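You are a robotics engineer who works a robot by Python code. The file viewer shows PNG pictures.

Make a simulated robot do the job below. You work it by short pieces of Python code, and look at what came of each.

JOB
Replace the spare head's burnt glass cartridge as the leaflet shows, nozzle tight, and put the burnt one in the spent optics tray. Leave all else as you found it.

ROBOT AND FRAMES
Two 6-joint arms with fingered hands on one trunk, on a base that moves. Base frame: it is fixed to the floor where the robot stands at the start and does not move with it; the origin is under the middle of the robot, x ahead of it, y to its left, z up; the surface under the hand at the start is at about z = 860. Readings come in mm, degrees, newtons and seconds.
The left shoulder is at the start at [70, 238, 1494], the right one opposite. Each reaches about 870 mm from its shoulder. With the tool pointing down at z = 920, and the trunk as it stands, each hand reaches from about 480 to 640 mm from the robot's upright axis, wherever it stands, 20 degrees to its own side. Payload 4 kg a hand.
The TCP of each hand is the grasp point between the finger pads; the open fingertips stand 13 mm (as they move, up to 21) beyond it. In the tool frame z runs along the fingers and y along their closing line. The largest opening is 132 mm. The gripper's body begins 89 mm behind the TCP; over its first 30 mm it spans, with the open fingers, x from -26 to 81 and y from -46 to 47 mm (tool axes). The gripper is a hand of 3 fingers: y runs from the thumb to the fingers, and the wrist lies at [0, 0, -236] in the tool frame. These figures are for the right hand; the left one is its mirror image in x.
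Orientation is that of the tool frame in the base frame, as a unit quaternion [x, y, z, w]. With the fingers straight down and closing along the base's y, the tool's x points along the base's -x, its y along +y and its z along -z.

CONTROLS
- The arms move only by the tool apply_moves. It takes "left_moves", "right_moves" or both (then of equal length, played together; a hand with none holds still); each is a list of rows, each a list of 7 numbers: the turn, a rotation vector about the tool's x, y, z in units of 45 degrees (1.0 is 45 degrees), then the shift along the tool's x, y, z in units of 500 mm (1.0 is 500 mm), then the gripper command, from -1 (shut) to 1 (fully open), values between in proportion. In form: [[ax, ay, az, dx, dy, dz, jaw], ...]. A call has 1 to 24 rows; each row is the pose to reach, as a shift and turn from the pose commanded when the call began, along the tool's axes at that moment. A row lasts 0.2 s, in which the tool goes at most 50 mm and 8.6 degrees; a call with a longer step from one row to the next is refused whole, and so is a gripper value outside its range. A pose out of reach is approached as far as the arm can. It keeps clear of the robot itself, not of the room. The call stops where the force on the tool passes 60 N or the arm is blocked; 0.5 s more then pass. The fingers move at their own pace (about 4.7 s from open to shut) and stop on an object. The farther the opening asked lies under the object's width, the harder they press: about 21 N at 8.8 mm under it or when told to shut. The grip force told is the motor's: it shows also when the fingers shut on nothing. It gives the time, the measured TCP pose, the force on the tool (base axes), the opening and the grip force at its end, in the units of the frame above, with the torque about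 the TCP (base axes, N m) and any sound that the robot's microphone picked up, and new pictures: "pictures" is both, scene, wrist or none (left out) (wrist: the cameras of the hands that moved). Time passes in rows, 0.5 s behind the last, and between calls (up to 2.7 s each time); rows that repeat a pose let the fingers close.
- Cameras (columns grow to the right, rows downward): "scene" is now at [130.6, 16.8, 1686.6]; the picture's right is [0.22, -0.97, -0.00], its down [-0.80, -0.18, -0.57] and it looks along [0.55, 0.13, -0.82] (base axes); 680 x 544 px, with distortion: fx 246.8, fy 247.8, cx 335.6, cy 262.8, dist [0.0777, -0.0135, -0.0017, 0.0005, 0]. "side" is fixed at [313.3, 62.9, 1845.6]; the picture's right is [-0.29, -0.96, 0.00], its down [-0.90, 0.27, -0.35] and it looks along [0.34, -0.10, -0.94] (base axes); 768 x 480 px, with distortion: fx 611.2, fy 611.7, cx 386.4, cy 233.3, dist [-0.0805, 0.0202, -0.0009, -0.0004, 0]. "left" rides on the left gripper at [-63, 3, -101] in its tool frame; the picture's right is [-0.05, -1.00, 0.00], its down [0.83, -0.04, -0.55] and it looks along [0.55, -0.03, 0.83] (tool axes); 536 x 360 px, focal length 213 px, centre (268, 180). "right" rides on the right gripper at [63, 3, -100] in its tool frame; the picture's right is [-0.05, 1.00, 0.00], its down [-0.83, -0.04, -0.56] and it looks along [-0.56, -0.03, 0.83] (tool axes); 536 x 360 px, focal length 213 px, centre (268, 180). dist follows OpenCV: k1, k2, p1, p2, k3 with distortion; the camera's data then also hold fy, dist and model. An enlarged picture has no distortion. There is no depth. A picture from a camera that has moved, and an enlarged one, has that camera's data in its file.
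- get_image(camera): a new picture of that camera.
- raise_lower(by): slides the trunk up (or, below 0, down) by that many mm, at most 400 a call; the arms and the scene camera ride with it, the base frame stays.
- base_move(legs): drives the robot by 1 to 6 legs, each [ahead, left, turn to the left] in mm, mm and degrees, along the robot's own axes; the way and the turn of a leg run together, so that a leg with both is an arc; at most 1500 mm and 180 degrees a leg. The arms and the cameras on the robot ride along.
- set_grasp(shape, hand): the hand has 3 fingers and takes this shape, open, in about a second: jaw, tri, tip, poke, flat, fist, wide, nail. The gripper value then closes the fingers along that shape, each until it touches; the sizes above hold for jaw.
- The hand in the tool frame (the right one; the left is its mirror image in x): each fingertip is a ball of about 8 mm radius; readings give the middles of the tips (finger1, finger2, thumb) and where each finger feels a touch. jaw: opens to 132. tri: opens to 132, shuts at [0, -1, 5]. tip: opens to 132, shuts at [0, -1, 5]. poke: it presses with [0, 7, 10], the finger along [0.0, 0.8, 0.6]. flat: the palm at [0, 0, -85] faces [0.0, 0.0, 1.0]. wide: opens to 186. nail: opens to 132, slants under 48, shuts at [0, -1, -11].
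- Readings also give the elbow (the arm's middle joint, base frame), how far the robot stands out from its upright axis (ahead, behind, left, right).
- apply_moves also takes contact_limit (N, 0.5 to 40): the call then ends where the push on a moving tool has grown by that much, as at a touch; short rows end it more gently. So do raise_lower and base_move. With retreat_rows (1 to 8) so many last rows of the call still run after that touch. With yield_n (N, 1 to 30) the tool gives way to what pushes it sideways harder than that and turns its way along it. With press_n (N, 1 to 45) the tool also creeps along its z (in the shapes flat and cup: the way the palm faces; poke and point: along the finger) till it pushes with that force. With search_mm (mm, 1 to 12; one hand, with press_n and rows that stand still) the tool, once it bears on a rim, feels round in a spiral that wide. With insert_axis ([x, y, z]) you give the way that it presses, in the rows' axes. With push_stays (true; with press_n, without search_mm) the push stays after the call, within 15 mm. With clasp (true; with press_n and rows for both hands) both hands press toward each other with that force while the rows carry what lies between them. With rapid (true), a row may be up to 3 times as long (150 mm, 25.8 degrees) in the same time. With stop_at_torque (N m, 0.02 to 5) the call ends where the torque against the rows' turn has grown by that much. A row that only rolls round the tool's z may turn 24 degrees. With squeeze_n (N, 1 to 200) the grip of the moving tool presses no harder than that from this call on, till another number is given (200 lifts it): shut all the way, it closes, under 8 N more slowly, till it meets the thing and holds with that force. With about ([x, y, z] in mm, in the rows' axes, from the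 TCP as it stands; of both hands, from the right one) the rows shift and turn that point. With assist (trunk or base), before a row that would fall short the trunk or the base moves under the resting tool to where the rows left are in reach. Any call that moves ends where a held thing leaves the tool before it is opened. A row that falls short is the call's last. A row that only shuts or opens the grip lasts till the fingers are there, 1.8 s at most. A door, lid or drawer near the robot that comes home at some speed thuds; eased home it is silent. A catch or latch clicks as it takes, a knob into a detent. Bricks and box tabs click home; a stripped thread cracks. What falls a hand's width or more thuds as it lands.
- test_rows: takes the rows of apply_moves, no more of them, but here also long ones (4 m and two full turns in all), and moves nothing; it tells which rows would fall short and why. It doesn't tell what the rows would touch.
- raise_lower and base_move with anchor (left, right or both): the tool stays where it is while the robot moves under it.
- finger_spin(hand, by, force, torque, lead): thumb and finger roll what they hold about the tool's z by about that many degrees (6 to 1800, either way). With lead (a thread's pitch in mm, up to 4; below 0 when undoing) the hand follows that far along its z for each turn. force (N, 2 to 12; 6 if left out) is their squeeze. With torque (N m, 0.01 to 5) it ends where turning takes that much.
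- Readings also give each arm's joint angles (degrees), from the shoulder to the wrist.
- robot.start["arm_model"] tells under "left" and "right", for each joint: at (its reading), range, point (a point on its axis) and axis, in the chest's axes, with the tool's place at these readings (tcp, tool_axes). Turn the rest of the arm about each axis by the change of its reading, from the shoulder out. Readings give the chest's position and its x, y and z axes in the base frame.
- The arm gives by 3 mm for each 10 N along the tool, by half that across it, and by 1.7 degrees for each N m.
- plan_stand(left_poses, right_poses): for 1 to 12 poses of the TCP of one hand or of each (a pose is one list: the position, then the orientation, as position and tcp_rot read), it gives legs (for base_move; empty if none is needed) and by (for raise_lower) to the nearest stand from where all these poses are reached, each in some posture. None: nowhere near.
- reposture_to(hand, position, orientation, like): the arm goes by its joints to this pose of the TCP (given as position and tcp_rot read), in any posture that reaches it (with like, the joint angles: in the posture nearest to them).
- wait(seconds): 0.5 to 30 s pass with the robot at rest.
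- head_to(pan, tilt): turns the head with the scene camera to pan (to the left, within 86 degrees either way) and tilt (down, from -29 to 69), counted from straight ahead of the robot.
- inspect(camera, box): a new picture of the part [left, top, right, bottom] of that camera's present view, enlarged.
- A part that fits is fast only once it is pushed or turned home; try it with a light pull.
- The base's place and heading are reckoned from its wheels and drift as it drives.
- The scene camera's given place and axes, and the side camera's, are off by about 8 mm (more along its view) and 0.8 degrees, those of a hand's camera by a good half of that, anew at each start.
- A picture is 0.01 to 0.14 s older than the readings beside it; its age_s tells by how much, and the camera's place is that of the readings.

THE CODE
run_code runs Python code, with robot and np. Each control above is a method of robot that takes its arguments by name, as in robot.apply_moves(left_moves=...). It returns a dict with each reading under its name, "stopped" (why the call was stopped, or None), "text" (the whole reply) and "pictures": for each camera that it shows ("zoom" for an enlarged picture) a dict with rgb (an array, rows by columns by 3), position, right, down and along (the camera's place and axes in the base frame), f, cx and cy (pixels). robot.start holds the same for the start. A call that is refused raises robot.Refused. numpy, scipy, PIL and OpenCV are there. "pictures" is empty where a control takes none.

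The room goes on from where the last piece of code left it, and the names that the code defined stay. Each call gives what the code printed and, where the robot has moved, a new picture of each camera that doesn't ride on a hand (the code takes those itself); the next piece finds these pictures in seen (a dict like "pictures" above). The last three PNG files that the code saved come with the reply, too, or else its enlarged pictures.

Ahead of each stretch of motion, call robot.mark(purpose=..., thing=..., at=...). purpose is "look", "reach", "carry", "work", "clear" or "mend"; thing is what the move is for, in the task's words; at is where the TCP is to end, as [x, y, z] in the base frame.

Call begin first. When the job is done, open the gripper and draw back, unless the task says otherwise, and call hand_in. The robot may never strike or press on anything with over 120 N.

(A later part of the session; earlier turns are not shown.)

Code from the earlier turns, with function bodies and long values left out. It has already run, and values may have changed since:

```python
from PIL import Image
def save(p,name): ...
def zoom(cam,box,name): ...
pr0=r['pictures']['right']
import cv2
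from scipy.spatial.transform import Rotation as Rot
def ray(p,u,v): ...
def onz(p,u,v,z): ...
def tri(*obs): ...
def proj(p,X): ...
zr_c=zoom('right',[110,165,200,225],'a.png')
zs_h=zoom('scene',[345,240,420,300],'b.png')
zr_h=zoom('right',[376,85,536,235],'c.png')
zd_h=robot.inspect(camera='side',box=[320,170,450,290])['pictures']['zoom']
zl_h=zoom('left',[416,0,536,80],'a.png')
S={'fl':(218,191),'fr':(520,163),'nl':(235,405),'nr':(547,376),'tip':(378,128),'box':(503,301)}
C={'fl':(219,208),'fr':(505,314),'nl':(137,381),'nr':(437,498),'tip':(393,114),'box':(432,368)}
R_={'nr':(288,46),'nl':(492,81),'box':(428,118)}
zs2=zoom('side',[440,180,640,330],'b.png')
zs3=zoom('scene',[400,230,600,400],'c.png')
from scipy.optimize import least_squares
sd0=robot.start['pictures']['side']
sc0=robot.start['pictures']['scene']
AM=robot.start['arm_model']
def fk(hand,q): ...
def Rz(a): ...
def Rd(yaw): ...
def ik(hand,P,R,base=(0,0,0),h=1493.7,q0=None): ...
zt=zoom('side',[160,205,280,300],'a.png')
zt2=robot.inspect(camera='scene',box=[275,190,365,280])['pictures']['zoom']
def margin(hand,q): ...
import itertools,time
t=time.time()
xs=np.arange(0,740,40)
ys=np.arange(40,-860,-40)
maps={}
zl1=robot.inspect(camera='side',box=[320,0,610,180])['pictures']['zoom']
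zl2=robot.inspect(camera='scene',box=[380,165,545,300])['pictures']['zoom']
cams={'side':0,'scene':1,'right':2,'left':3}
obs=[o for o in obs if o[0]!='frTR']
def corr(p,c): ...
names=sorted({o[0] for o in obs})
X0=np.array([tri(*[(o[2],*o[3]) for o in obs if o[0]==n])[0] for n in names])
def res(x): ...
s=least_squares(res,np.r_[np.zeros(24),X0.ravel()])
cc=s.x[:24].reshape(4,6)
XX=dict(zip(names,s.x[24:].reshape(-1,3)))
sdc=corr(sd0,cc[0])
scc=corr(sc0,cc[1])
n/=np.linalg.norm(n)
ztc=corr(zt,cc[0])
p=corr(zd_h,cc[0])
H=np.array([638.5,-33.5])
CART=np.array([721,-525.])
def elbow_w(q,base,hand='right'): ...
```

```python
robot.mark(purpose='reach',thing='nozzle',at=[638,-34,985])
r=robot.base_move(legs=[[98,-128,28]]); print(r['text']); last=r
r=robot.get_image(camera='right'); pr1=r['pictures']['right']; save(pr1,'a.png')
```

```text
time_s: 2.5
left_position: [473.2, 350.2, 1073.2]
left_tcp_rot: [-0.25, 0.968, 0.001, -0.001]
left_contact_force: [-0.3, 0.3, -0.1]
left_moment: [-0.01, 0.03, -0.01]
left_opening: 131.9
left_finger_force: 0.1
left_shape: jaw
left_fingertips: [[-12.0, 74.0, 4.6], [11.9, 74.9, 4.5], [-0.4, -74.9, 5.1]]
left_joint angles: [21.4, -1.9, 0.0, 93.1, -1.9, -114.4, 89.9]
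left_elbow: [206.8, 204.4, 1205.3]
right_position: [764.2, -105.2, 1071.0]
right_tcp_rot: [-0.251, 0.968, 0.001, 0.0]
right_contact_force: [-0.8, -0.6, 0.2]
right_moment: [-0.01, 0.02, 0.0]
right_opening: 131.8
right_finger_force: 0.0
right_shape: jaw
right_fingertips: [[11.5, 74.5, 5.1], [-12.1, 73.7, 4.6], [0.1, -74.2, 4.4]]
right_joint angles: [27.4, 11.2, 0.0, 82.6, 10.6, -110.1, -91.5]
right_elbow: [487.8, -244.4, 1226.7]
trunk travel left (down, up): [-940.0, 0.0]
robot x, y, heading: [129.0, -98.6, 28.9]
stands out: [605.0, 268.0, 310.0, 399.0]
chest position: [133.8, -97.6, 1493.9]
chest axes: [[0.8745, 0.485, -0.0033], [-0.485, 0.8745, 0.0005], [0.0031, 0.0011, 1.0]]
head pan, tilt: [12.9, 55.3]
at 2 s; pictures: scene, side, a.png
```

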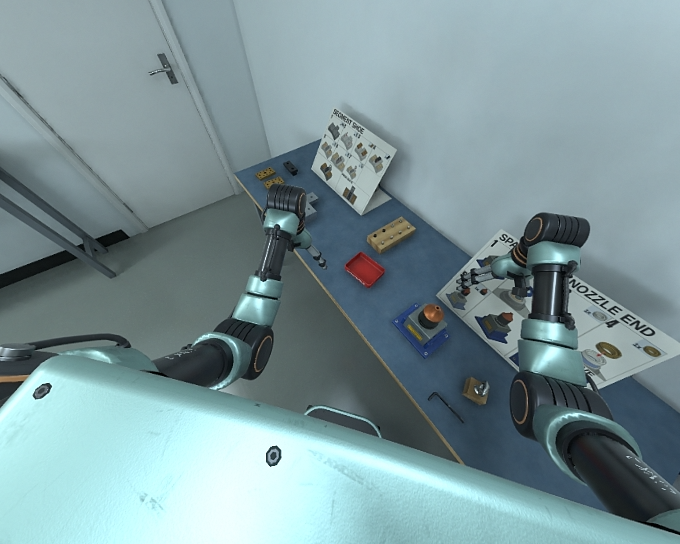

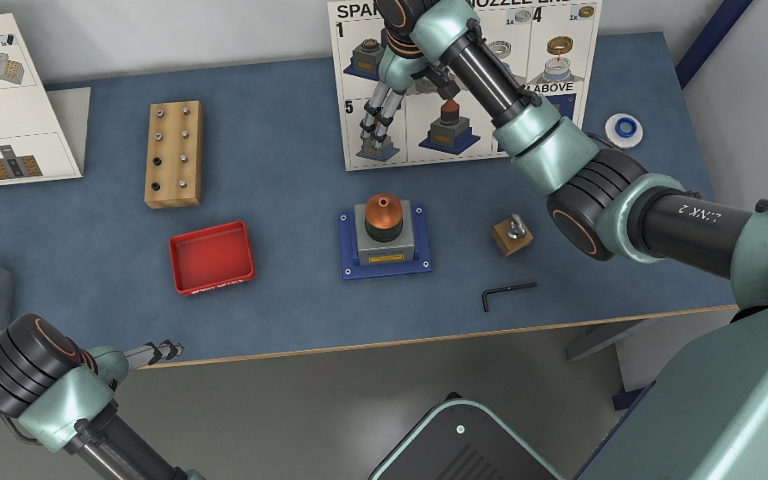

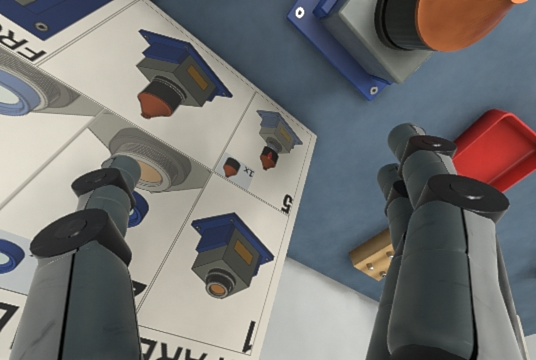

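```python
zc_side=zoom('side',[575,100,675,163],'a.png')
zs_h2=zoom('scene',[385,295,465,360],'b.png')
zr_h2=zoom('right',[275,0,435,108],'c.png')
side_start=zoom('side',[320,170,450,290],'/tmp/x.png')
save(zc_side,'a.png');save(zs_h2,'b.png');save(zr_h2,'c.png')
for n in('fl','fr','nl','nr','tip'): print(n,proj(zs_h2,XX[n]),proj(zr_h2,XX[n]))
```

```text
fl [259.21  98.19] [341.43 311.25]
fr [504.22 345.74] [100.53  56.43]
nl [ 91.76 228.  ] [581.97  72.14]
nr [335.39 496.01] [ 343.08 -293.23]
tip [433.55 113.82] [827.82 -19.89]
at 2 s; pictures: a.png, b.png, c.png
```

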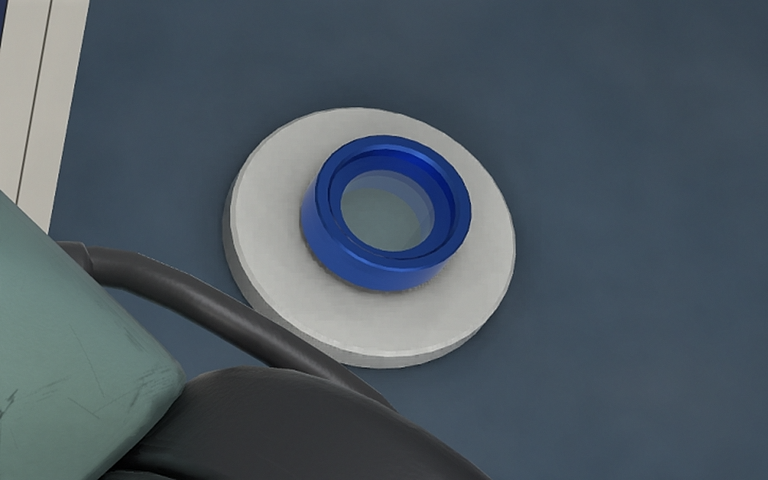

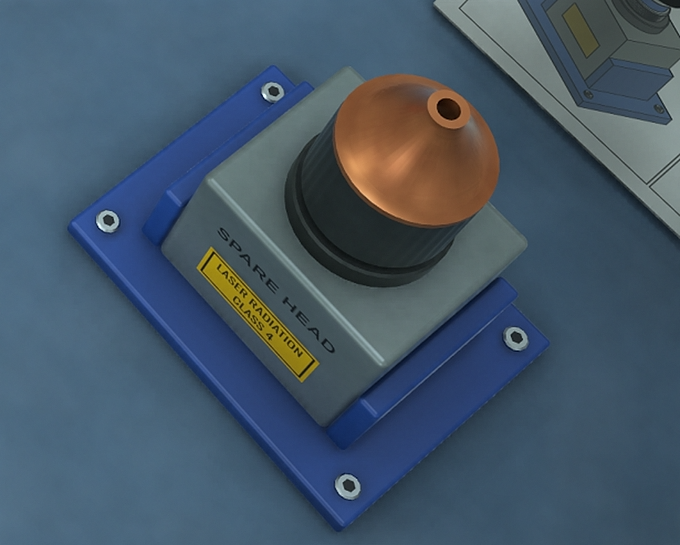

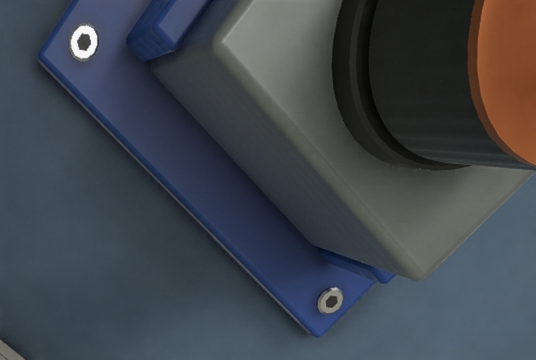

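```python
def corrL(p,c,b=None):
    q=dict(p); A=np.array([p['right'],p['down'],p['along']]).T
    pos=np.array(p['position'])+A@c[:3]; A2=A@Rot.from_rotvec(np.radians(c[3:6])).as_matrix()
    if b is not None:
        Rb=Rz(b[2]); piv=np.array([130,-100,0.]); pos=Rb@(pos-piv)+piv+[b[0],b[1],0]; A2=Rb@A2
    q['position']=pos; q['right'],q['down'],q['along']=A2.T
    return q
# world = odometry frame of stand 1; stand 0 (and side camera) gets an offset
OBS=[(n,cn,p,uv,0) for n,cn,p,uv in obs if not(n in('lfBR','hex','eyeA') and cn=='right')]
OBS+=[(k,'scene',zs_h2,uv,1) for k,uv in {'fl':(272.5,91),'fr':(516,338),'nl':(107.5,220.5),'nr':(348,485.5),'tip':(448,108)}.items()]
OBS+=[('fr','right',zr_h2,(84,41.5),1),('fl','right',zr_h2,(331,301),1),('cart','side',zc_side,(393,203),0),('cart','right',zr_c,(238,208),0)]
def BA(OBS,ref=1,verbose=True):
    names=sorted({o[0] for o in OBS}); st=sorted({o[4] for o in OBS}-{ref})
    X0=np.array([tri(*[(o[2],*o[3]) for o in OBS if o[0]==n])[0] for n in names])
    def un(x): return x[:24].reshape(4,6),dict(zip(st,x[24:24+3*len(st)].reshape(-1,3))),x[24+3*len(st):].reshape(-1,3)
    def res(x):
        c,B,X=un(x); r=[]
        for n,cn,p,uv,k in OBS:
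            sg=max(1.0,p['f']*0.0012)
            r+=list((proj(corrL(p,c[cams[cn]],B.get(k)),X[names.index(n)])-uv)/sg)
        for i,s in enumerate((1,1,.55,.55)): r+=list(c[i,:3]/(6*s))+list(c[i,3:]/(.55*s))
        for b in B.values(): r+=list(b/[3,3,.5])
        zs=[X[names.index(n),2] for n in('fl','fr','nl','nr')]; r+=list((np.array(zs)-np.mean(zs))/.2)
        r+=list((np.mean([X[names.index(n),:2] for n in('fl','fr','nl','nr')],0)-X[names.index('tip'),:2])/.3)
        return np.array(r)
    s=least_squares(res,np.r_[np.zeros(24+3*len(st)),X0.ravel()]); c,B,X=un(s.x)
    if verbose:
        print('cost',s.cost,len(s.fun)-len(s.x));print(c,B)
        for n,x in zip(names,X): print(n,x)
    return c,B,dict(zip(names,X)),s
CC,BB,XX,s=BA(OBS)
def pose(r=None):
    r=r or last; return np.array(r['right_position'],float),Rot.from_quat(r['right_tcp_rot']).as_matrix()
def yawof(R): return np.degrees(np.arctan2(-R[0,1],R[1,1]))
def jaw(o): return float(np.clip(o/132*2-1,-1,1))
def mkrows(wps,P0=None,Rc=None):
    if P0 is None: P0,Rc=pose()
    return [[float(v) for v in np.r_[np.degrees(Rot.from_matrix(Rc.T@R).as_rotvec())/45,Rc.T@(np.array(P,float)-P0)/500,j]] for P,R,j in wps]
def brief(r):
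    P,R=pose(r)
    print('t',r['time_s'],'P',P,'yaw %.1f'%yawof(R),'tilt',np.degrees(R[:2,2]),'F',r['right_contact_force'],'M',r['right_moment'],'open',r['right_opening'],'grip',r['right_finger_force'],'q',r['right_joint angles'],'stopped',r['stopped'])
    for l in r['text'].split('\n'):
        k=l.split(':')[0]
        if k not in robot.start: print('   ',l)
P0,Rc=pose(); N=14
T=np.r_[XX['tip'][:2],1050]
rows=[]
for i in range(1,N+1):
    s_=i/N; e=.5*s_+.5*(3*s_**2-2*s_**3)
    P=P0+(T-P0)*e; P[2]=P0[2]+(T[2]-P0[2])*(0.55*e+0.45*e**6)
    rows.append([0,0,250*e/45,*(Rc.T@(P-P0)/500),jaw(132-32*e)])
print(robot.test_rows(right_moves=rows)['text'])
```

```text
cost 7.30824903897546 43
[[ 0.84  3.25 -1.9  -0.44  0.06  0.3 ]
 [-6.92 -2.52 -8.06 -0.34 -0.12 -0.28]
 [ 3.2   1.99  2.01 -0.17  0.26  0.12]
 [ 5.17 -0.5   2.15  0.02 -0.07 -0.01]] {0: array([-0.28, -0.19, -0.  ])}
box [590.81 -69.73 953.63]
cart [ 715.28 -520.39  883.21]
eyeA [ 562.48 -268.06  900.45]
fl [698.43  19.97 876.69]
fr [ 672.11 -107.55  876.69]
fr34 [ 862.31 -343.68 1092.43]
frTL [ 912.89  -44.11 1105.28]
hex [ 499.89 -209.18  866.07]
lfBL [788.6   -9.73 863.95]
lfBR [ 704.79 -424.64  861.96]
nl [604.57  39.67 876.61]
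nr [578.02 -87.86 876.77]
tip [ 638.28  -34.02 1041.61]
every row is in reach
right fingertips at the last pose, as now bent (base frame): [[597.0, -99.0, 1047.0], [579.0, -83.0, 1047.0], [686.0, 21.0, 1048.0]]
at 2 s; pictures: scene, side
```

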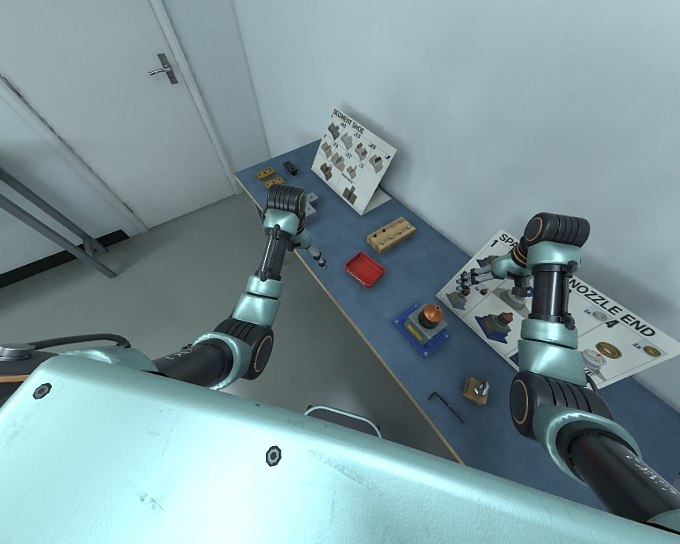

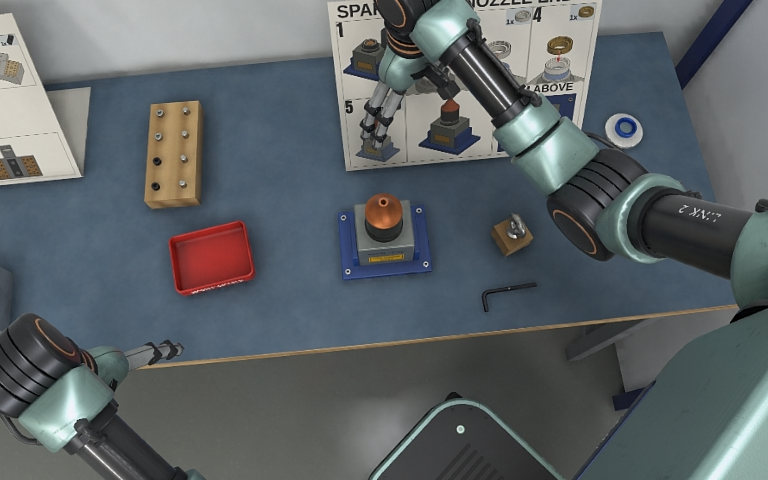

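```python
def ss(x): x=np.clip(x,0,1); return 3*x*x-2*x**3
def go(rows,**k):
    global last
    rows=[[float(v) for v in w] for w in rows]
    last=robot.apply_moves(right_moves=rows,**k); brief(last); return last
P0,Rc=pose(); N=14
T=np.r_[XX['tip'][:2],1022]
rows=[]
for i in range(1,N+1):
    s_=i/N; e=.5*s_+.5*ss(s_)
    P=P0+(T-P0)*ss(s_/.62); P[2]=P0[2]+(T[2]-P0[2])*(0.2*ss(s_/.5)+.8*ss((s_-.4)/.6))
    rows.append([0,0,250*e/45,*(Rc.T@(P-P0)/500),jaw(132-46*s_)])
print(robot.test_rows(right_moves=rows)['text'])
robot.mark(purpose='reach',thing='nozzle',at=[638,-34,992])
go(rows,pictures='wrist'); pr2=last['pictures']['right']; save(pr2,'a.png')
zr2=zoom('right',[148,40,388,200],'b.png')
```

```text
every row is in reach
right fingertips at the last pose, as now bent (base frame): [[597.0, -99.0, 1019.0], [579.0, -83.0, 1019.0], [686.0, 21.0, 1020.0]]
Traceback (most recent call last):
  File "code13", line 15, in <module>
    go(rows,pictures='wrist'); pr2=last['pictures']['right']; save(pr2,'a.png')
    ~~^^^^^^^^^^^^^^^^^^^^^^^
  File "code13", line 5, in go
    last=robot.apply_moves(right_moves=rows,**k); brief(last); return last
Refused: row 1 steps farther than a row can; nothing moved
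at 2 s; pictures: scene, side
```

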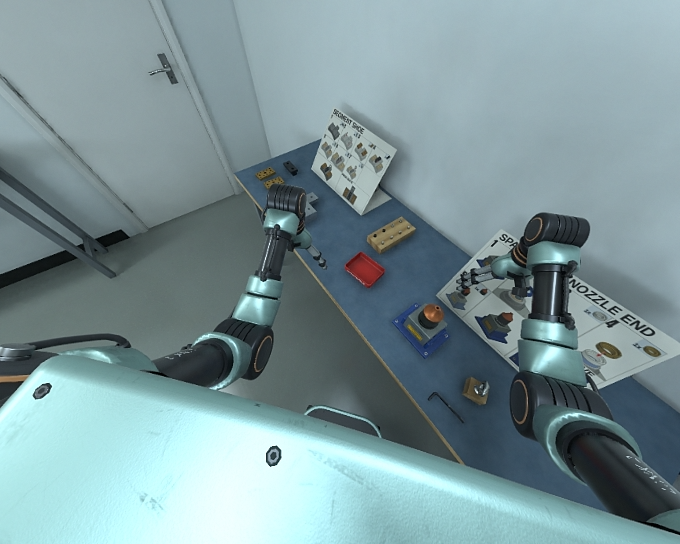

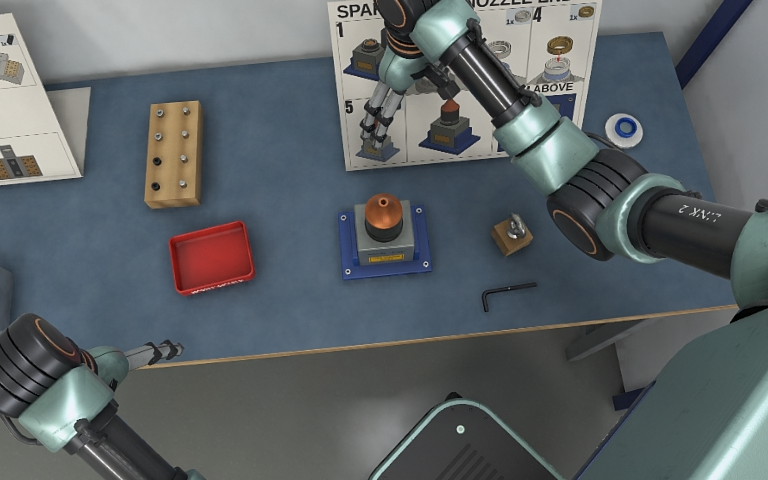

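```python
P0,Rc=pose(); N=24
T=np.r_[XX['tip'][:2],1028]
rows=[]
for i in range(1,N+1):
    s_=i/N
    P=P0+(T-P0)*ss(s_/.6); P[2]=P0[2]+(T[2]-P0[2])*(0.2*ss(s_/.5)+.8*ss((s_-.4)/.6))
    rows.append([0,0,200*s_/45,*(Rc.T@(P-P0)/500),jaw(132-46*s_)])
go(rows,pictures='wrist'); pr2=last['pictures']['right']; save(pr2,'a.png'); st2=last
zr2=zoom('right',[148,40,388,200],'b.png')
```

```text
t 8.4 P [ 635.8  -36.4 1030.8] yaw -170.7 tilt [-0.34 -0.03] F [-0.5, -0.3, 0.8] M [0.02, -0.02, -0.03] open 86.1 grip 0.1 q [12.0, -8.7, 0.0, 97.5, -8.8, -109.7, 108.6] stopped None
    right joints allow a turn about the tool's z of: [60.0, -280.0]
at 8 s; pictures: scene, side, a.png, b.png
```

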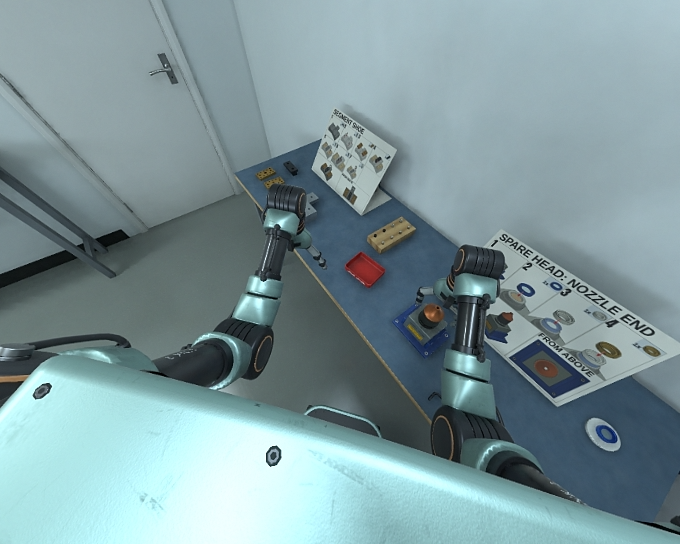

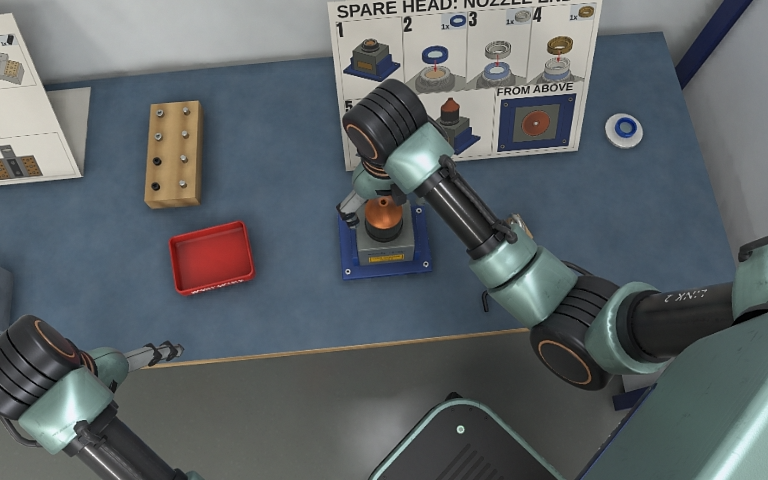

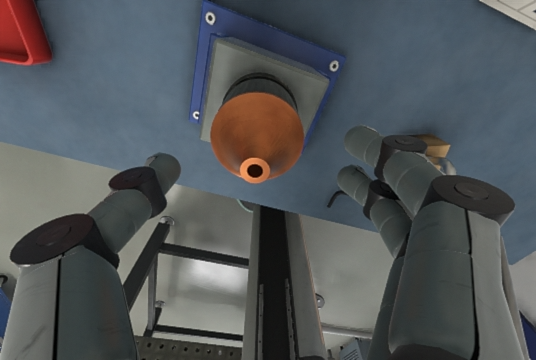

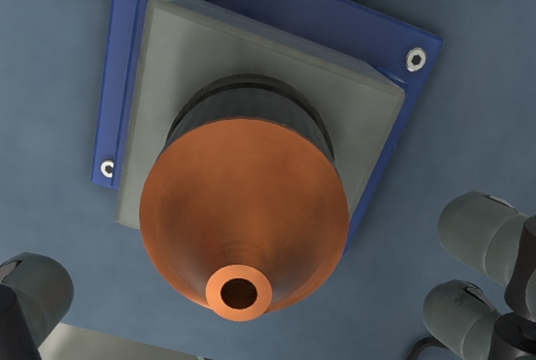

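```python
zr2b=zoom('right',[180,0,270,60],'a.png')
zc_sc=zoom('scene',[575,410,635,458],'b.png')
OBS+=[('fr','right',zr2,(416,59.5),1),('nl','right',zr2,(109,169),1),('tip','right',zr2,(239,293.5),1),('fl','right',pr2,(210.5,18.3),1)]
CC,BB,XX,s=BA(OBS)
print(robot.get_image(camera='right')['text'])
```

```text
cost 8.636111375473547 51
[[ 0.92  1.72 -1.58 -0.37  0.    0.23]
 [-5.81 -4.52 -7.37 -0.32 -0.16 -0.35]
 [ 3.03  3.51  3.68 -0.39  0.34  0.1 ]
 [ 5.04 -2.09  0.74  0.11 -0.02 -0.06]] {0: array([-0.4 ,  0.47,  0.06])}
box [593.4  -68.56 953.72]
cart [ 719.83 -519.5   882.47]
eyeA [ 565.8  -267.07  900.57]
fl [701.14  21.36 876.85]
fr [ 675.09 -106.11  876.84]
fr34 [ 865.66 -341.87 1093.06]
frTL [ 915.51  -42.08 1105.94]
hex [ 503.09 -208.34  866.02]
lfBL [791.51  -8.01 864.07]
lfBR [ 708.76 -423.5   861.9 ]
nl [607.09  40.95 876.77]
nr [580.81 -86.74 876.92]
tip [ 640.92  -32.71 1042.36]
taken
at 8 s; pictures: a.png, b.png
```

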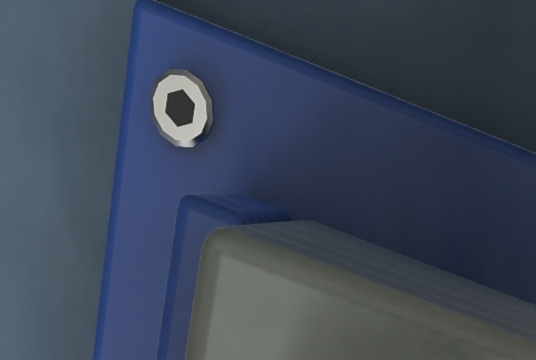

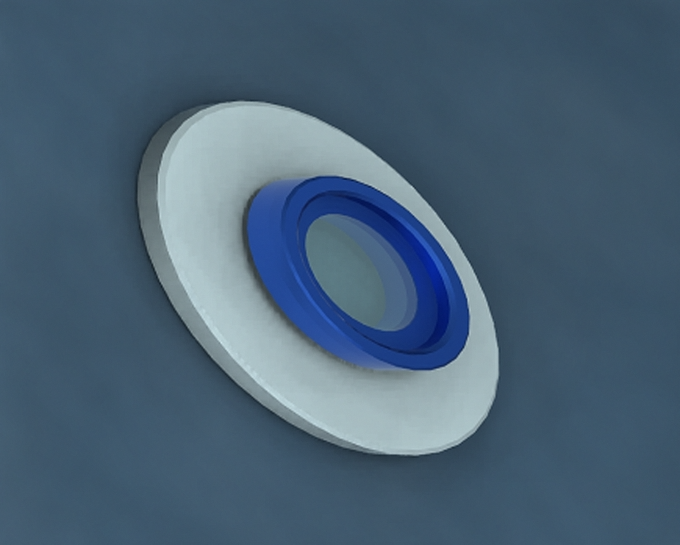

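```python
from scipy.ndimage import map_coordinates, gaussian_filter
OBS[-1]=('fl','right',zr2b,(180,107.5),1)
OBS.append(('cart','scene',zc_sc,(375,273),1))
CC,BB,XX,s=BA(OBS,verbose=False); print(XX['tip'],XX['cart'])
def cam(p,name,k=None): return corrL(p,CC[cams[name]],BB.get(k))
def projN(p,X):
    d=np.asarray(X,float)-p['position']; z=d@p['along']
    return np.stack([p['cx']+p['f']*(d@p['right'])/z,p['cy']+p['f']*(d@p['down'])/z],-1)
def circ(c,r,a): return np.array(c)+r*np.stack([np.cos(a),np.sin(a),0*a],-1)
def overlay(p,circs,name,sc=2):
    im=cv2.resize(np.asarray(p['rgb']).astype(np.uint8),None,fx=sc,fy=sc,interpolation=cv2.INTER_CUBIC)
    for c,r in circs:
        for u,v in projN(p,circ(c,r,np.linspace(0,2*np.pi,60,endpoint=False))):
            cv2.circle(im,(int(round((u+.5)*sc-.5)),int(round((v+.5)*sc-.5))),1,(0,255,0),-1)
    Image.fromarray(im).save(name)
def circle_pts(p,uvs,z):
    X=np.array([onz(p,u,v,z) for u,v in uvs])[:,:2]
    A=np.c_[2*X,np.ones(len(X))]; w=np.linalg.lstsq(A,(X**2).sum(1),rcond=None)[0]
    r=np.sqrt(w[2]+w[0]**2+w[1]**2); return w[:2],r,np.std(np.linalg.norm(X-w[:2],axis=1))
def edges(p,c,r,w=6,arc=(0,360),n=72):
    im=gaussian_filter(np.asarray(p['rgb']).astype(float),(1,1,0)); a=np.radians(np.linspace(*arc,n))
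    uv=projN(p,circ(c,r,a)); tg=projN(p,circ(c,r,a+.01))-uv; nr=np.c_[tg[:,1],-tg[:,0]]; nr/=np.linalg.norm(nr,axis=1)[:,None]
    t=np.arange(-w,w+.01,.25); out=[]
    for q,m in zip(uv,nr):
        pts=q+t[:,None]*m
        if pts.min()<1 or pts[:,0].max()>im.shape[1]-2 or pts[:,1].max()>im.shape[0]-2: continue
        v=np.stack([map_coordinates(im[...,k],[pts[:,1],pts[:,0]],order=1) for k in range(3)],-1)
        g=gaussian_filter(np.linalg.norm(np.gradient(v,axis=0),axis=1),2); k=g.argmax()
        if 0<k<len(t)-1 and g[k]>.6: out.append(pts[k])
    return np.array(out)
def fitc(p,c,r,w=6,arc=(0,360),fixr=False,it=2):
    c=np.array(c,float)
    for _ in range(it):
        E=edges(p,c,r,w,arc); X=np.array([onz(p,u,v,c[2]) for u,v in E])[:,:2]
        f=lambda x: np.linalg.norm(X-x[:2],axis=1)-(r if fixr else x[2])
        s=least_squares(f,[*c[:2],r],loss='cauchy',f_scale=.15); c[:2]=s.x[:2]; r=r if fixr else s.x[2]; w=max(2.5,w/2)
    return c,round(float(r),2),round(float(np.median(abs(s.fun))),2),len(E)
p=cam(zr2,'right')
for z in(1005,1010,1015): print(z,circle_pts(p,[(140,215),(244,119),(349,213),(300,302),(180,294),(170,148),(322,152)],z))
p=cam(zs_h2,'scene')
for z in(1005,1010,1015): print(z,circle_pts(p,[(335,140),(410,74),(499,160),(430,226),(360,199)],z))
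ax=XX['tip'][:2]
overlay(p,[((*ax,1012),27.5),((*ax,966),27.5),((*ax,954),29)],'a.png')
p=cam(zc_side,'side',0); overlay(p,[(XX['cart'],20),(XX['cart']-[0,0,12],20),(XX['cart']-[0,0,15],36)],'b.png')
p=cam(zc_sc,'scene'); overlay(p,[(XX['cart'],20),(XX['cart']-[0,0,12],20),(XX['cart']-[0,0,15],36)],'c.png')
```

```text
[ 640.97  -32.68 1042.54] [ 718.82 -519.2   882.48]
1005 (array([638.61, -32.96]), np.float64(29.218249979419756), np.float64(0.15101215612880192))
1010 (array([640.89, -32.93]), np.float64(28.036513943257614), np.float64(0.14490444923591578))
1015 (array([643.16, -32.9 ]), np.float64(26.854777907094178), np.float64(0.13879674234303516))
1005 (array([642.78, -33.2 ]), np.float64(28.621745093721533), np.float64(0.6502667153501026))
1010 (array([639.81, -33.08]), np.float64(28.41456858146194), np.float64(0.6455598049324286))
1015 (array([636.83, -32.96]), np.float64(28.207392069181257), np.float64(0.6408528945592017))
at 8 s; pictures: a.png, b.png, c.png
```

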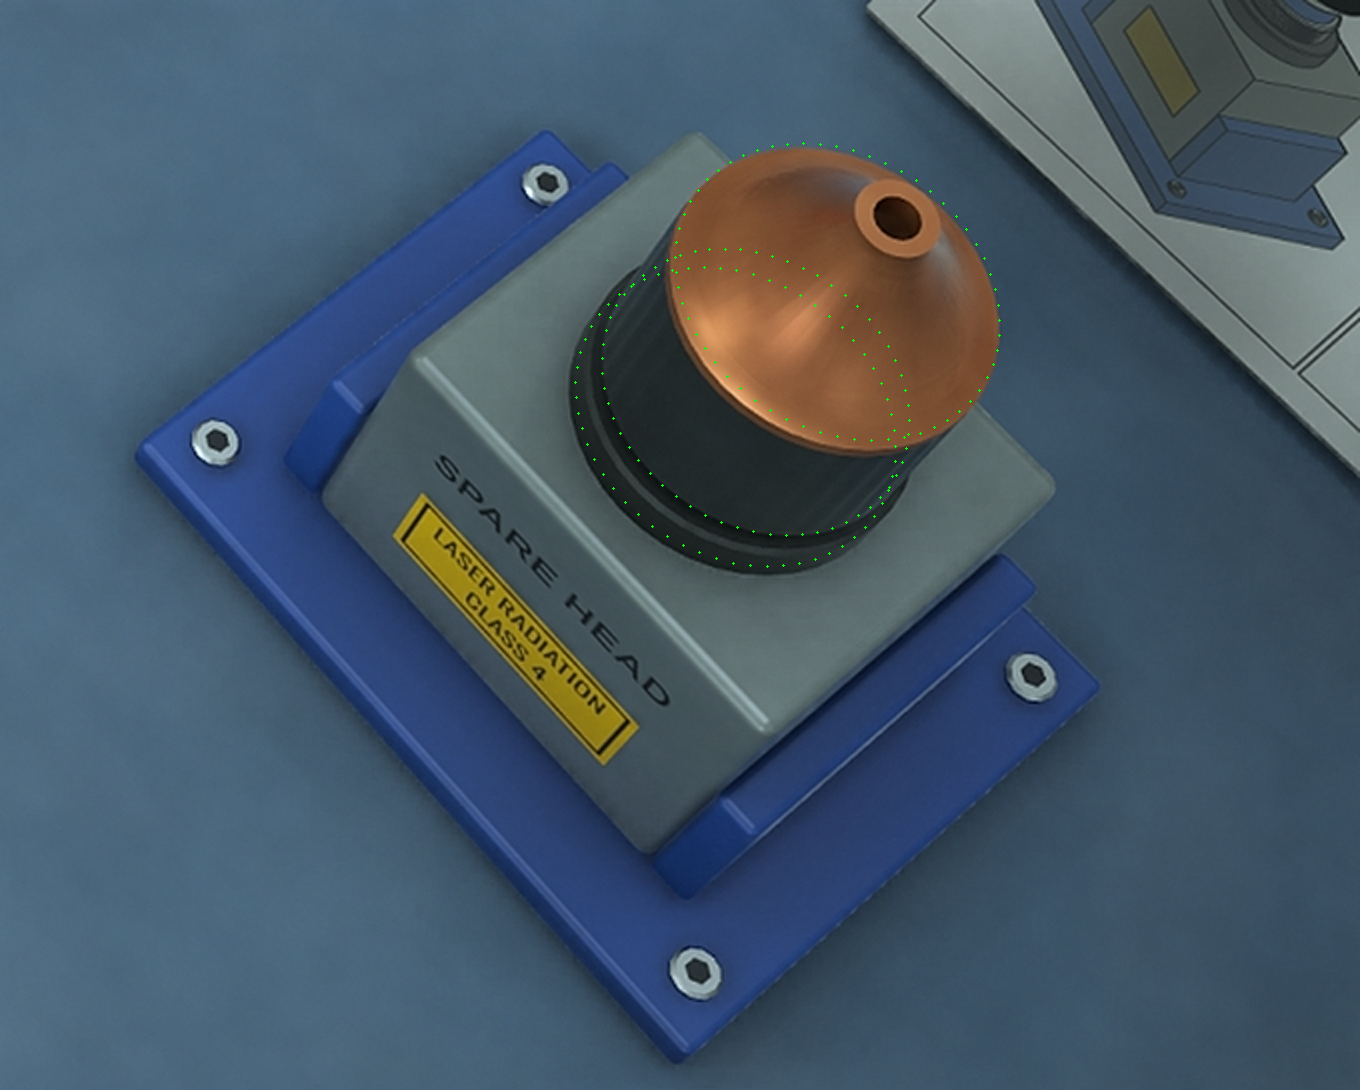

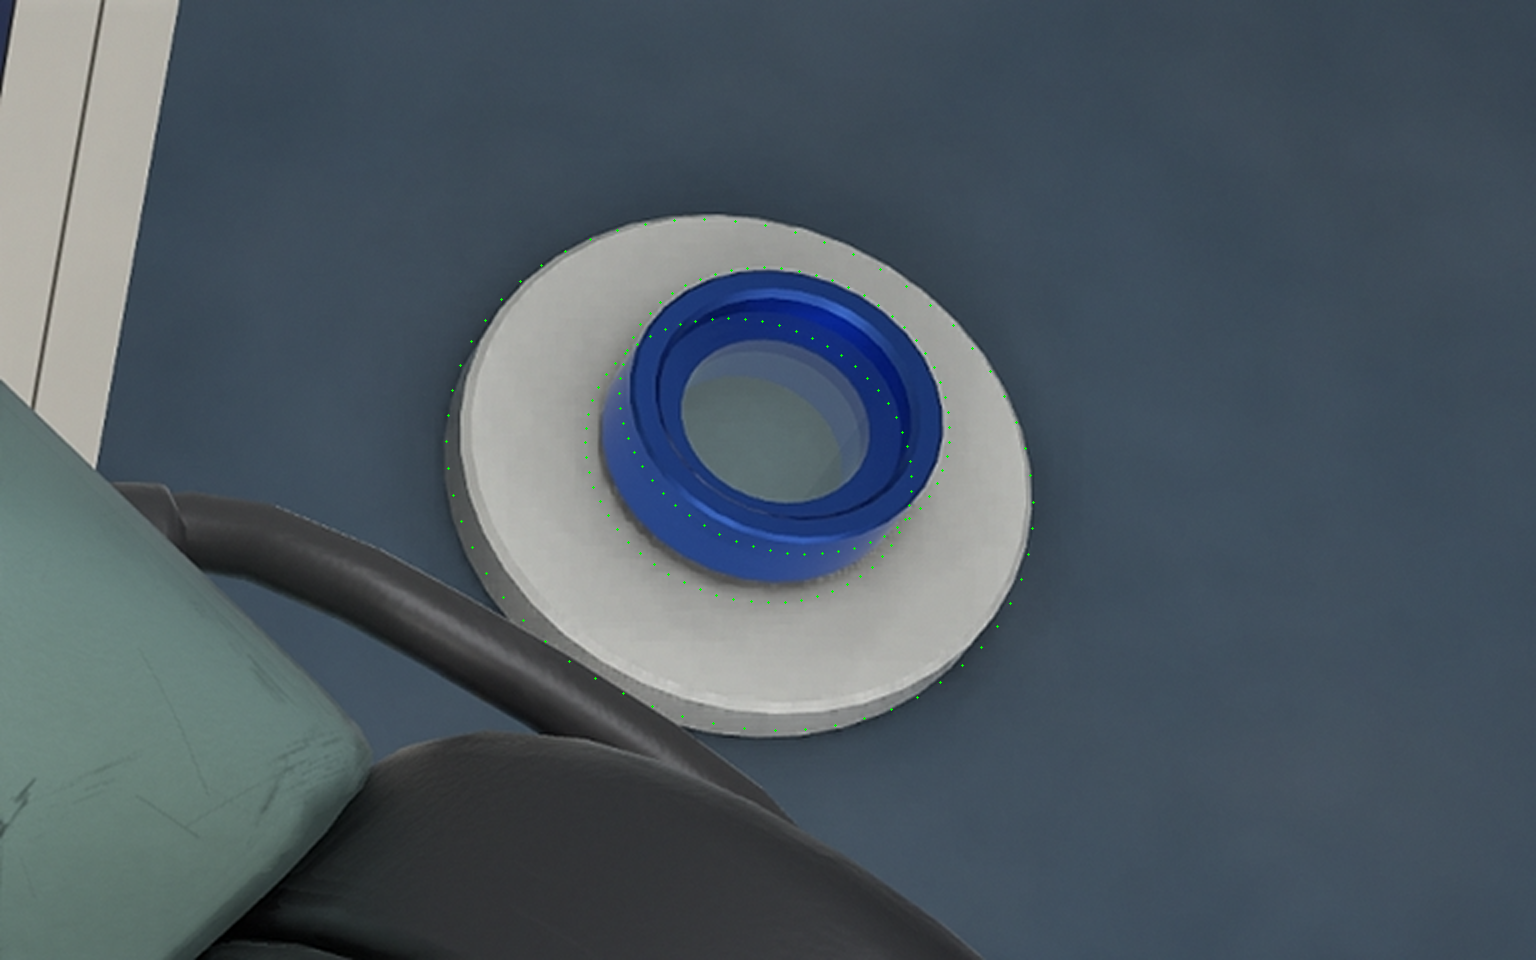

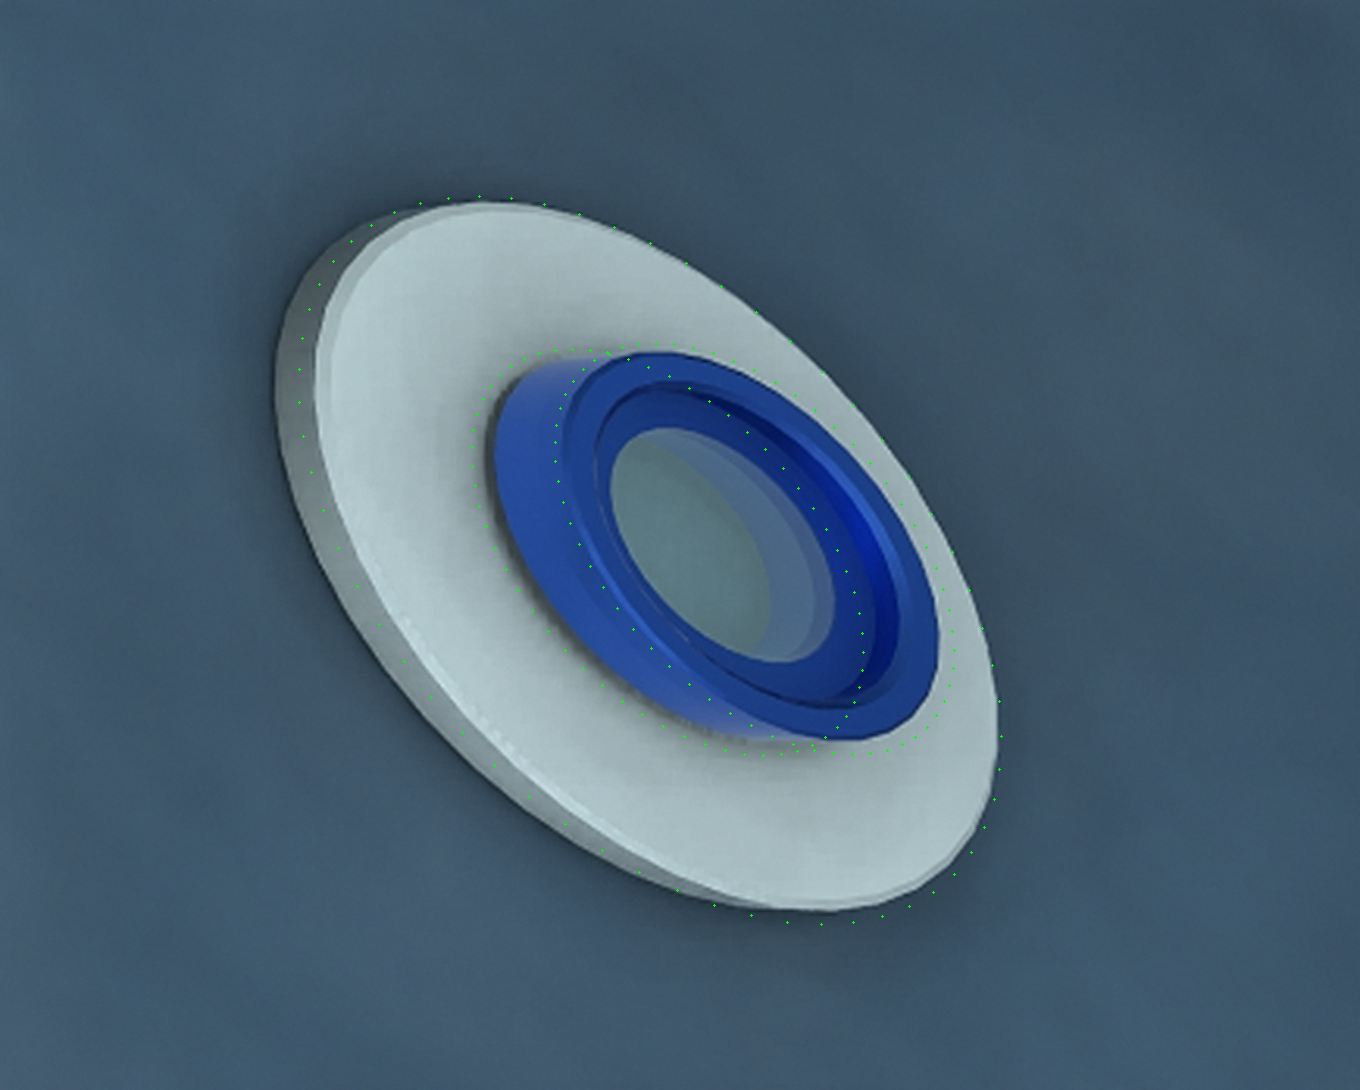

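```python
print(last['right_fingertips'])
AX=np.array([640.9,-32.8])
def line(P1,R1,j1,n,j0=None,ease=True,P0=None,Rc=None):
    if P0 is None: P0,Rc=pose()
    rv=Rot.from_matrix(Rc.T@R1).as_rotvec(); out=[]
    for i in range(1,n+1):
        s_=i/n; e=(.4*s_+.6*ss(s_)) if ease else s_
        out.append((P0+(np.array(P1,float)-P0)*e,Rc@Rot.from_rotvec(rv*s_).as_matrix(),j1 if j0 is None else j0+(j1-j0)*s_))
    return out
w=line([*AX,1000],Rd(-222),jaw(68),7,j0=jaw(86))
go(mkrows(w),pictures='wrist'); st3=last; print(last['right_fingertips'])
zr3=zoom('right',[128,70,408,258],'a.png'); pr3=last['pictures']['right']; save(pr3,'b.png')
```

```text
[[12.5, 51.3, 4.7], [-12.2, 51.2, 4.6], [1.0, -53.2, 3.5]]
t 10.2 P [642.7 -32.4 998.9] yaw 137.5 tilt [-0.04 -0.11] F [-0.3, 0.7, -0.6] M [-0.04, 0.0, -0.01] open 66.5 grip 0.1 q [11.8, -8.2, 0.0, 92.0, -8.3, -103.7, 161.1] stopped None
    right joints allow a turn about the tool's z of: [10.0, -330.0]
[[12.3, 40.6, 5.3], [-11.7, 40.8, 5.0], [0.0, -42.7, 4.4]]
at 10 s; pictures: scene, side, a.png, b.png
```

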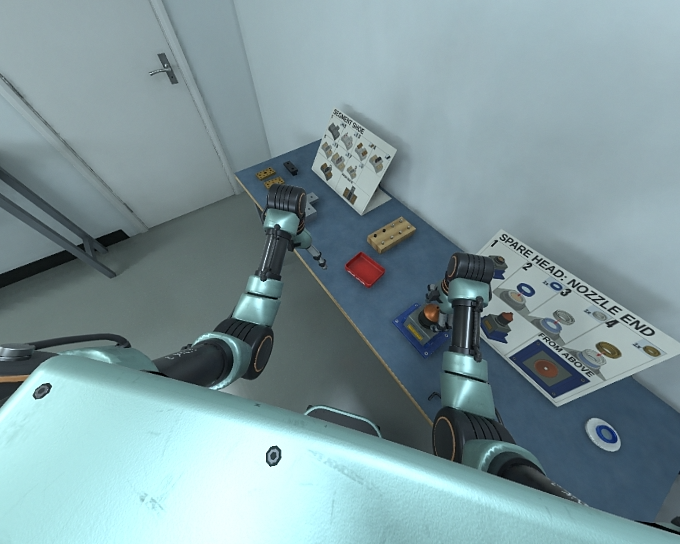

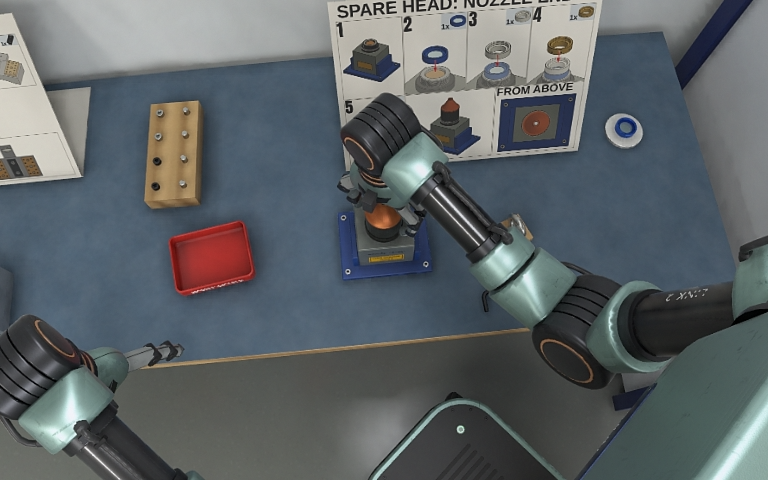

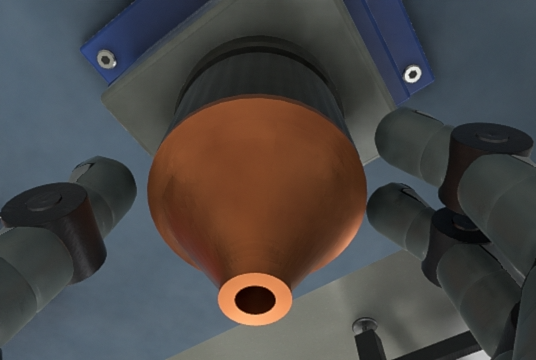

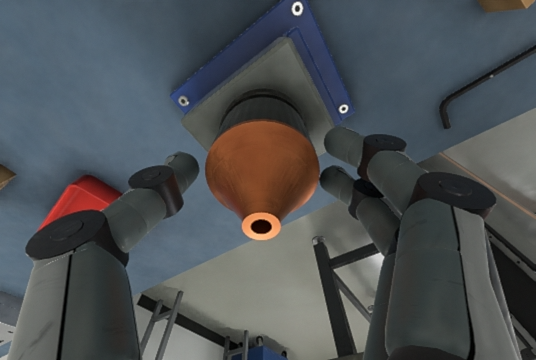

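```python
zr3b=zoom('right',[252,0,342,60],'a.png')
def hexc(p,u,v,w=9):
    # centre of the bright screw head
    im=np.asarray(p['rgb']).astype(float); g=im[...,0]
    x0,y0=int(round(u)),int(round(v)); ya,xa=max(0,y0-w),max(0,x0-w); sub=g[ya:y0+w+1,xa:x0+w+1]
    th=(np.percentile(sub,95)+g[y0-1:y0+2,x0-1:x0+2].mean())/2
    from scipy.ndimage import label
    L,_=label(sub<th); m=L==L[y0-ya,x0-xa]; ys,xs=np.nonzero(m); return xa+xs.mean(),ya+ys.mean(),m.sum()
print(hexc(zr3,106,59,12),hexc(zr3,412,74,12),hexc(zr3,255,300,28))
print(hexc(zr2,416,59,12),hexc(zr2,109,169,12),hexc(zr2,239,293,25),hexc(zr2b,180,107,30))
print(proj(zr3b,onz(pr3,297.5,8.5,877)))
print({k:v for k,v in zr3.items() if k!='rgb'});print({k:v for k,v in pr3.items() if k!='rgb'})
for st,p in((robot.start,pr0),(st2,pr2),(st3,pr3),(st3,zr3)):
    P,R=pose(st); print(R.T@(p['position']-P),(R.T@p['right']*100),(R.T@p['along']*100))
```

```text
(np.float64(105.0701754385965), np.float64(59.54385964912281), np.int64(57)) (np.float64(412.34), np.float64(74.22), np.int64(50)) (np.float64(254.79503775620282), np.float64(299.62783171521033), np.int64(927))
(np.float64(415.8051948051948), np.float64(59.62337662337662), np.int64(77)) (np.float64(109.5873320537428), np.float64(169.19769673704414), np.int64(521)) (np.float64(238.63556531284303), np.float64(293.1909989023052), np.int64(911)) (np.float64(179.59657701711492), np.float64(107.619804400978), np.int64(818))
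[271.09  50.41]
{'position': array([ 686.5,  -77. , 1099.8]), 'right': array([-0.71, -0.7 ,  0.  ]), 'down': array([-0.58,  0.59,  0.55]), 'along': array([-0.39,  0.39, -0.83]), 'f': 408.6, 'cx': 268.0, 'cy': 210.6, 'age_s': 0.043}
{'position': array([ 686.5,  -77. , 1099.8]), 'right': array([-0.71, -0.7 ,  0.  ]), 'down': array([-0.58,  0.59,  0.55]), 'along': array([-0.39,  0.39, -0.83]), 'f': 213.4, 'cx': 268.0, 'cy': 180.0, 'age_s': 0.043}
[ 61.     4.7  -99.78] [-5.02 99.88  0.1 ] [-55.52  -2.87  83.12]
[ 63.7    2.77 -99.48] [-5.28 99.86 -0.03] [-55.39  -2.91  83.21]
[  62.49    3.53 -100.85] [-5.09 99.87  0.03] [-55.35  -2.85  83.23]
[  62.49    3.53 -100.85] [-5.09 99.87  0.03] [-55.35  -2.85  83.23]
at 10 s; pictures: a.png
```

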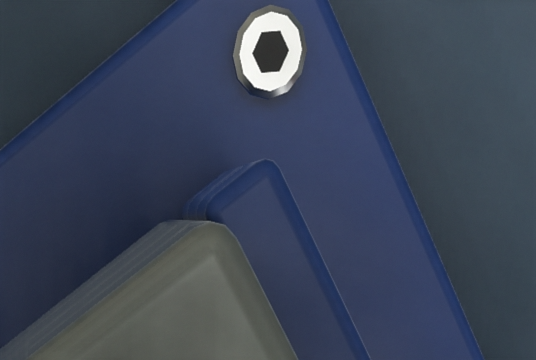

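```python
OBS+=[('fl','right',zr3,(105.1,59.5),1),('nr','right',zr3,(412.3,74.2),1),('tip','right',zr3,(254.8,299.4),1),('fr','right',zr3b,hexc(zr3b,271,51,30)[:2],1)]
CC,BB,XX,s=BA(OBS)
MS=[]
def addm(st,p):
    P,R=pose(st); A=np.array([p['right'],p['down'],p['along']]).T; MS.append((R.T@(p['position']-P),R.T@A))
for st,p in((robot.start,pr0),(st2,pr2),(st3,pr3)): addm(st,p)
MP=np.array([62.8,3.2,-100.0]); MR=Rot.from_matrix([m[1] for m in MS]).mean().as_matrix()
def tcp_from(p):
    A=np.array([p['right'],p['down'],p['along']]).T; R=Rot.from_matrix(A@MR.T).as_matrix(); return np.array(p['position'])-R@MP,R
for p in(pr0,pr1,pr2,pr3):
    P,R=tcp_from(p); print(P,yawof(R),np.degrees(R[:2,2]))
P,R=tcp_from(pr3); print('tip in tool',R.T@(XX['tip']-P))
J=s.jac; cov=np.linalg.inv(J.T@J); print(np.sqrt(np.diag(cov))[12:18],np.sqrt(np.diag(cov))[-3:])
p=cam(zr3,'right')
im=cv2.resize(np.asarray(p['rgb']).astype(np.uint8),None,fx=2,fy=2,interpolation=cv2.INTER_CUBIC)
for t in [[12,40.8,5],[-12,40.8,5],[0,-42,4.3]]:
    X=P+R@np.array(t); d=X-p['position']; d/=np.linalg.norm(d); a=np.cross(d,[0,0,1]);a/=np.linalg.norm(a);b=np.cross(d,a)
    for th in np.linspace(0,6.28,40):
        u,v=projN(p,X+8*(a*np.cos(th)+b*np.sin(th))); cv2.circle(im,(int(u*2),int(v*2)),1,(0,255,0),-1)
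Image.fromarray(im).save('a.png')
```

```text
cost 11.927434406284748 61
[[ 2.32  0.84  0.3  -0.43 -0.03  0.05]
 [-3.56 -4.76 -6.74 -0.38 -0.26 -0.54]
 [ 3.24  4.65  3.74 -0.25  0.45 -0.03]
 [ 6.62 -0.9   1.13  0.06  0.11 -0.1 ]] {0: array([ 0.87,  1.11, -0.01])}
box [594.06 -69.06 955.18]
cart [ 721.16 -518.41  882.81]
eyeA [ 566.64 -266.72  903.13]
fl [700.89  20.89 878.95]
fr [ 675.36 -106.27  878.96]
fr34 [ 864.76 -339.96 1095.44]
frTL [ 914.18  -41.76 1107.61]
hex [ 504.14 -208.5   868.41]
lfBL [790.84  -8.26 866.4 ]
lfBR [ 708.82 -421.75  865.44]
nl [607.33  39.93 878.85]
nr [581.35 -87.27 879.01]
tip [ 641.15  -33.16 1044.33]
[ 552.12 -312.3  1071.85] 0.06692736349017693 [-0.05 -0.04]
[ 763.6  -106.67 1071.84] 29.011987229053677 [-0.16 -0.02]
[ 636.64  -35.79 1030.26] -170.79648854885227 [-0.32 -0.06]
[642.3  -32.51 999.69] 137.56561259046026 [-0.01 -0.14]
tip in tool [ -0.34   1.34 -44.63]
[0.34 1.5  2.01 0.18 0.11 0.13] [0.27 0.29 2.47]
at 10 s; pictures: a.png
```

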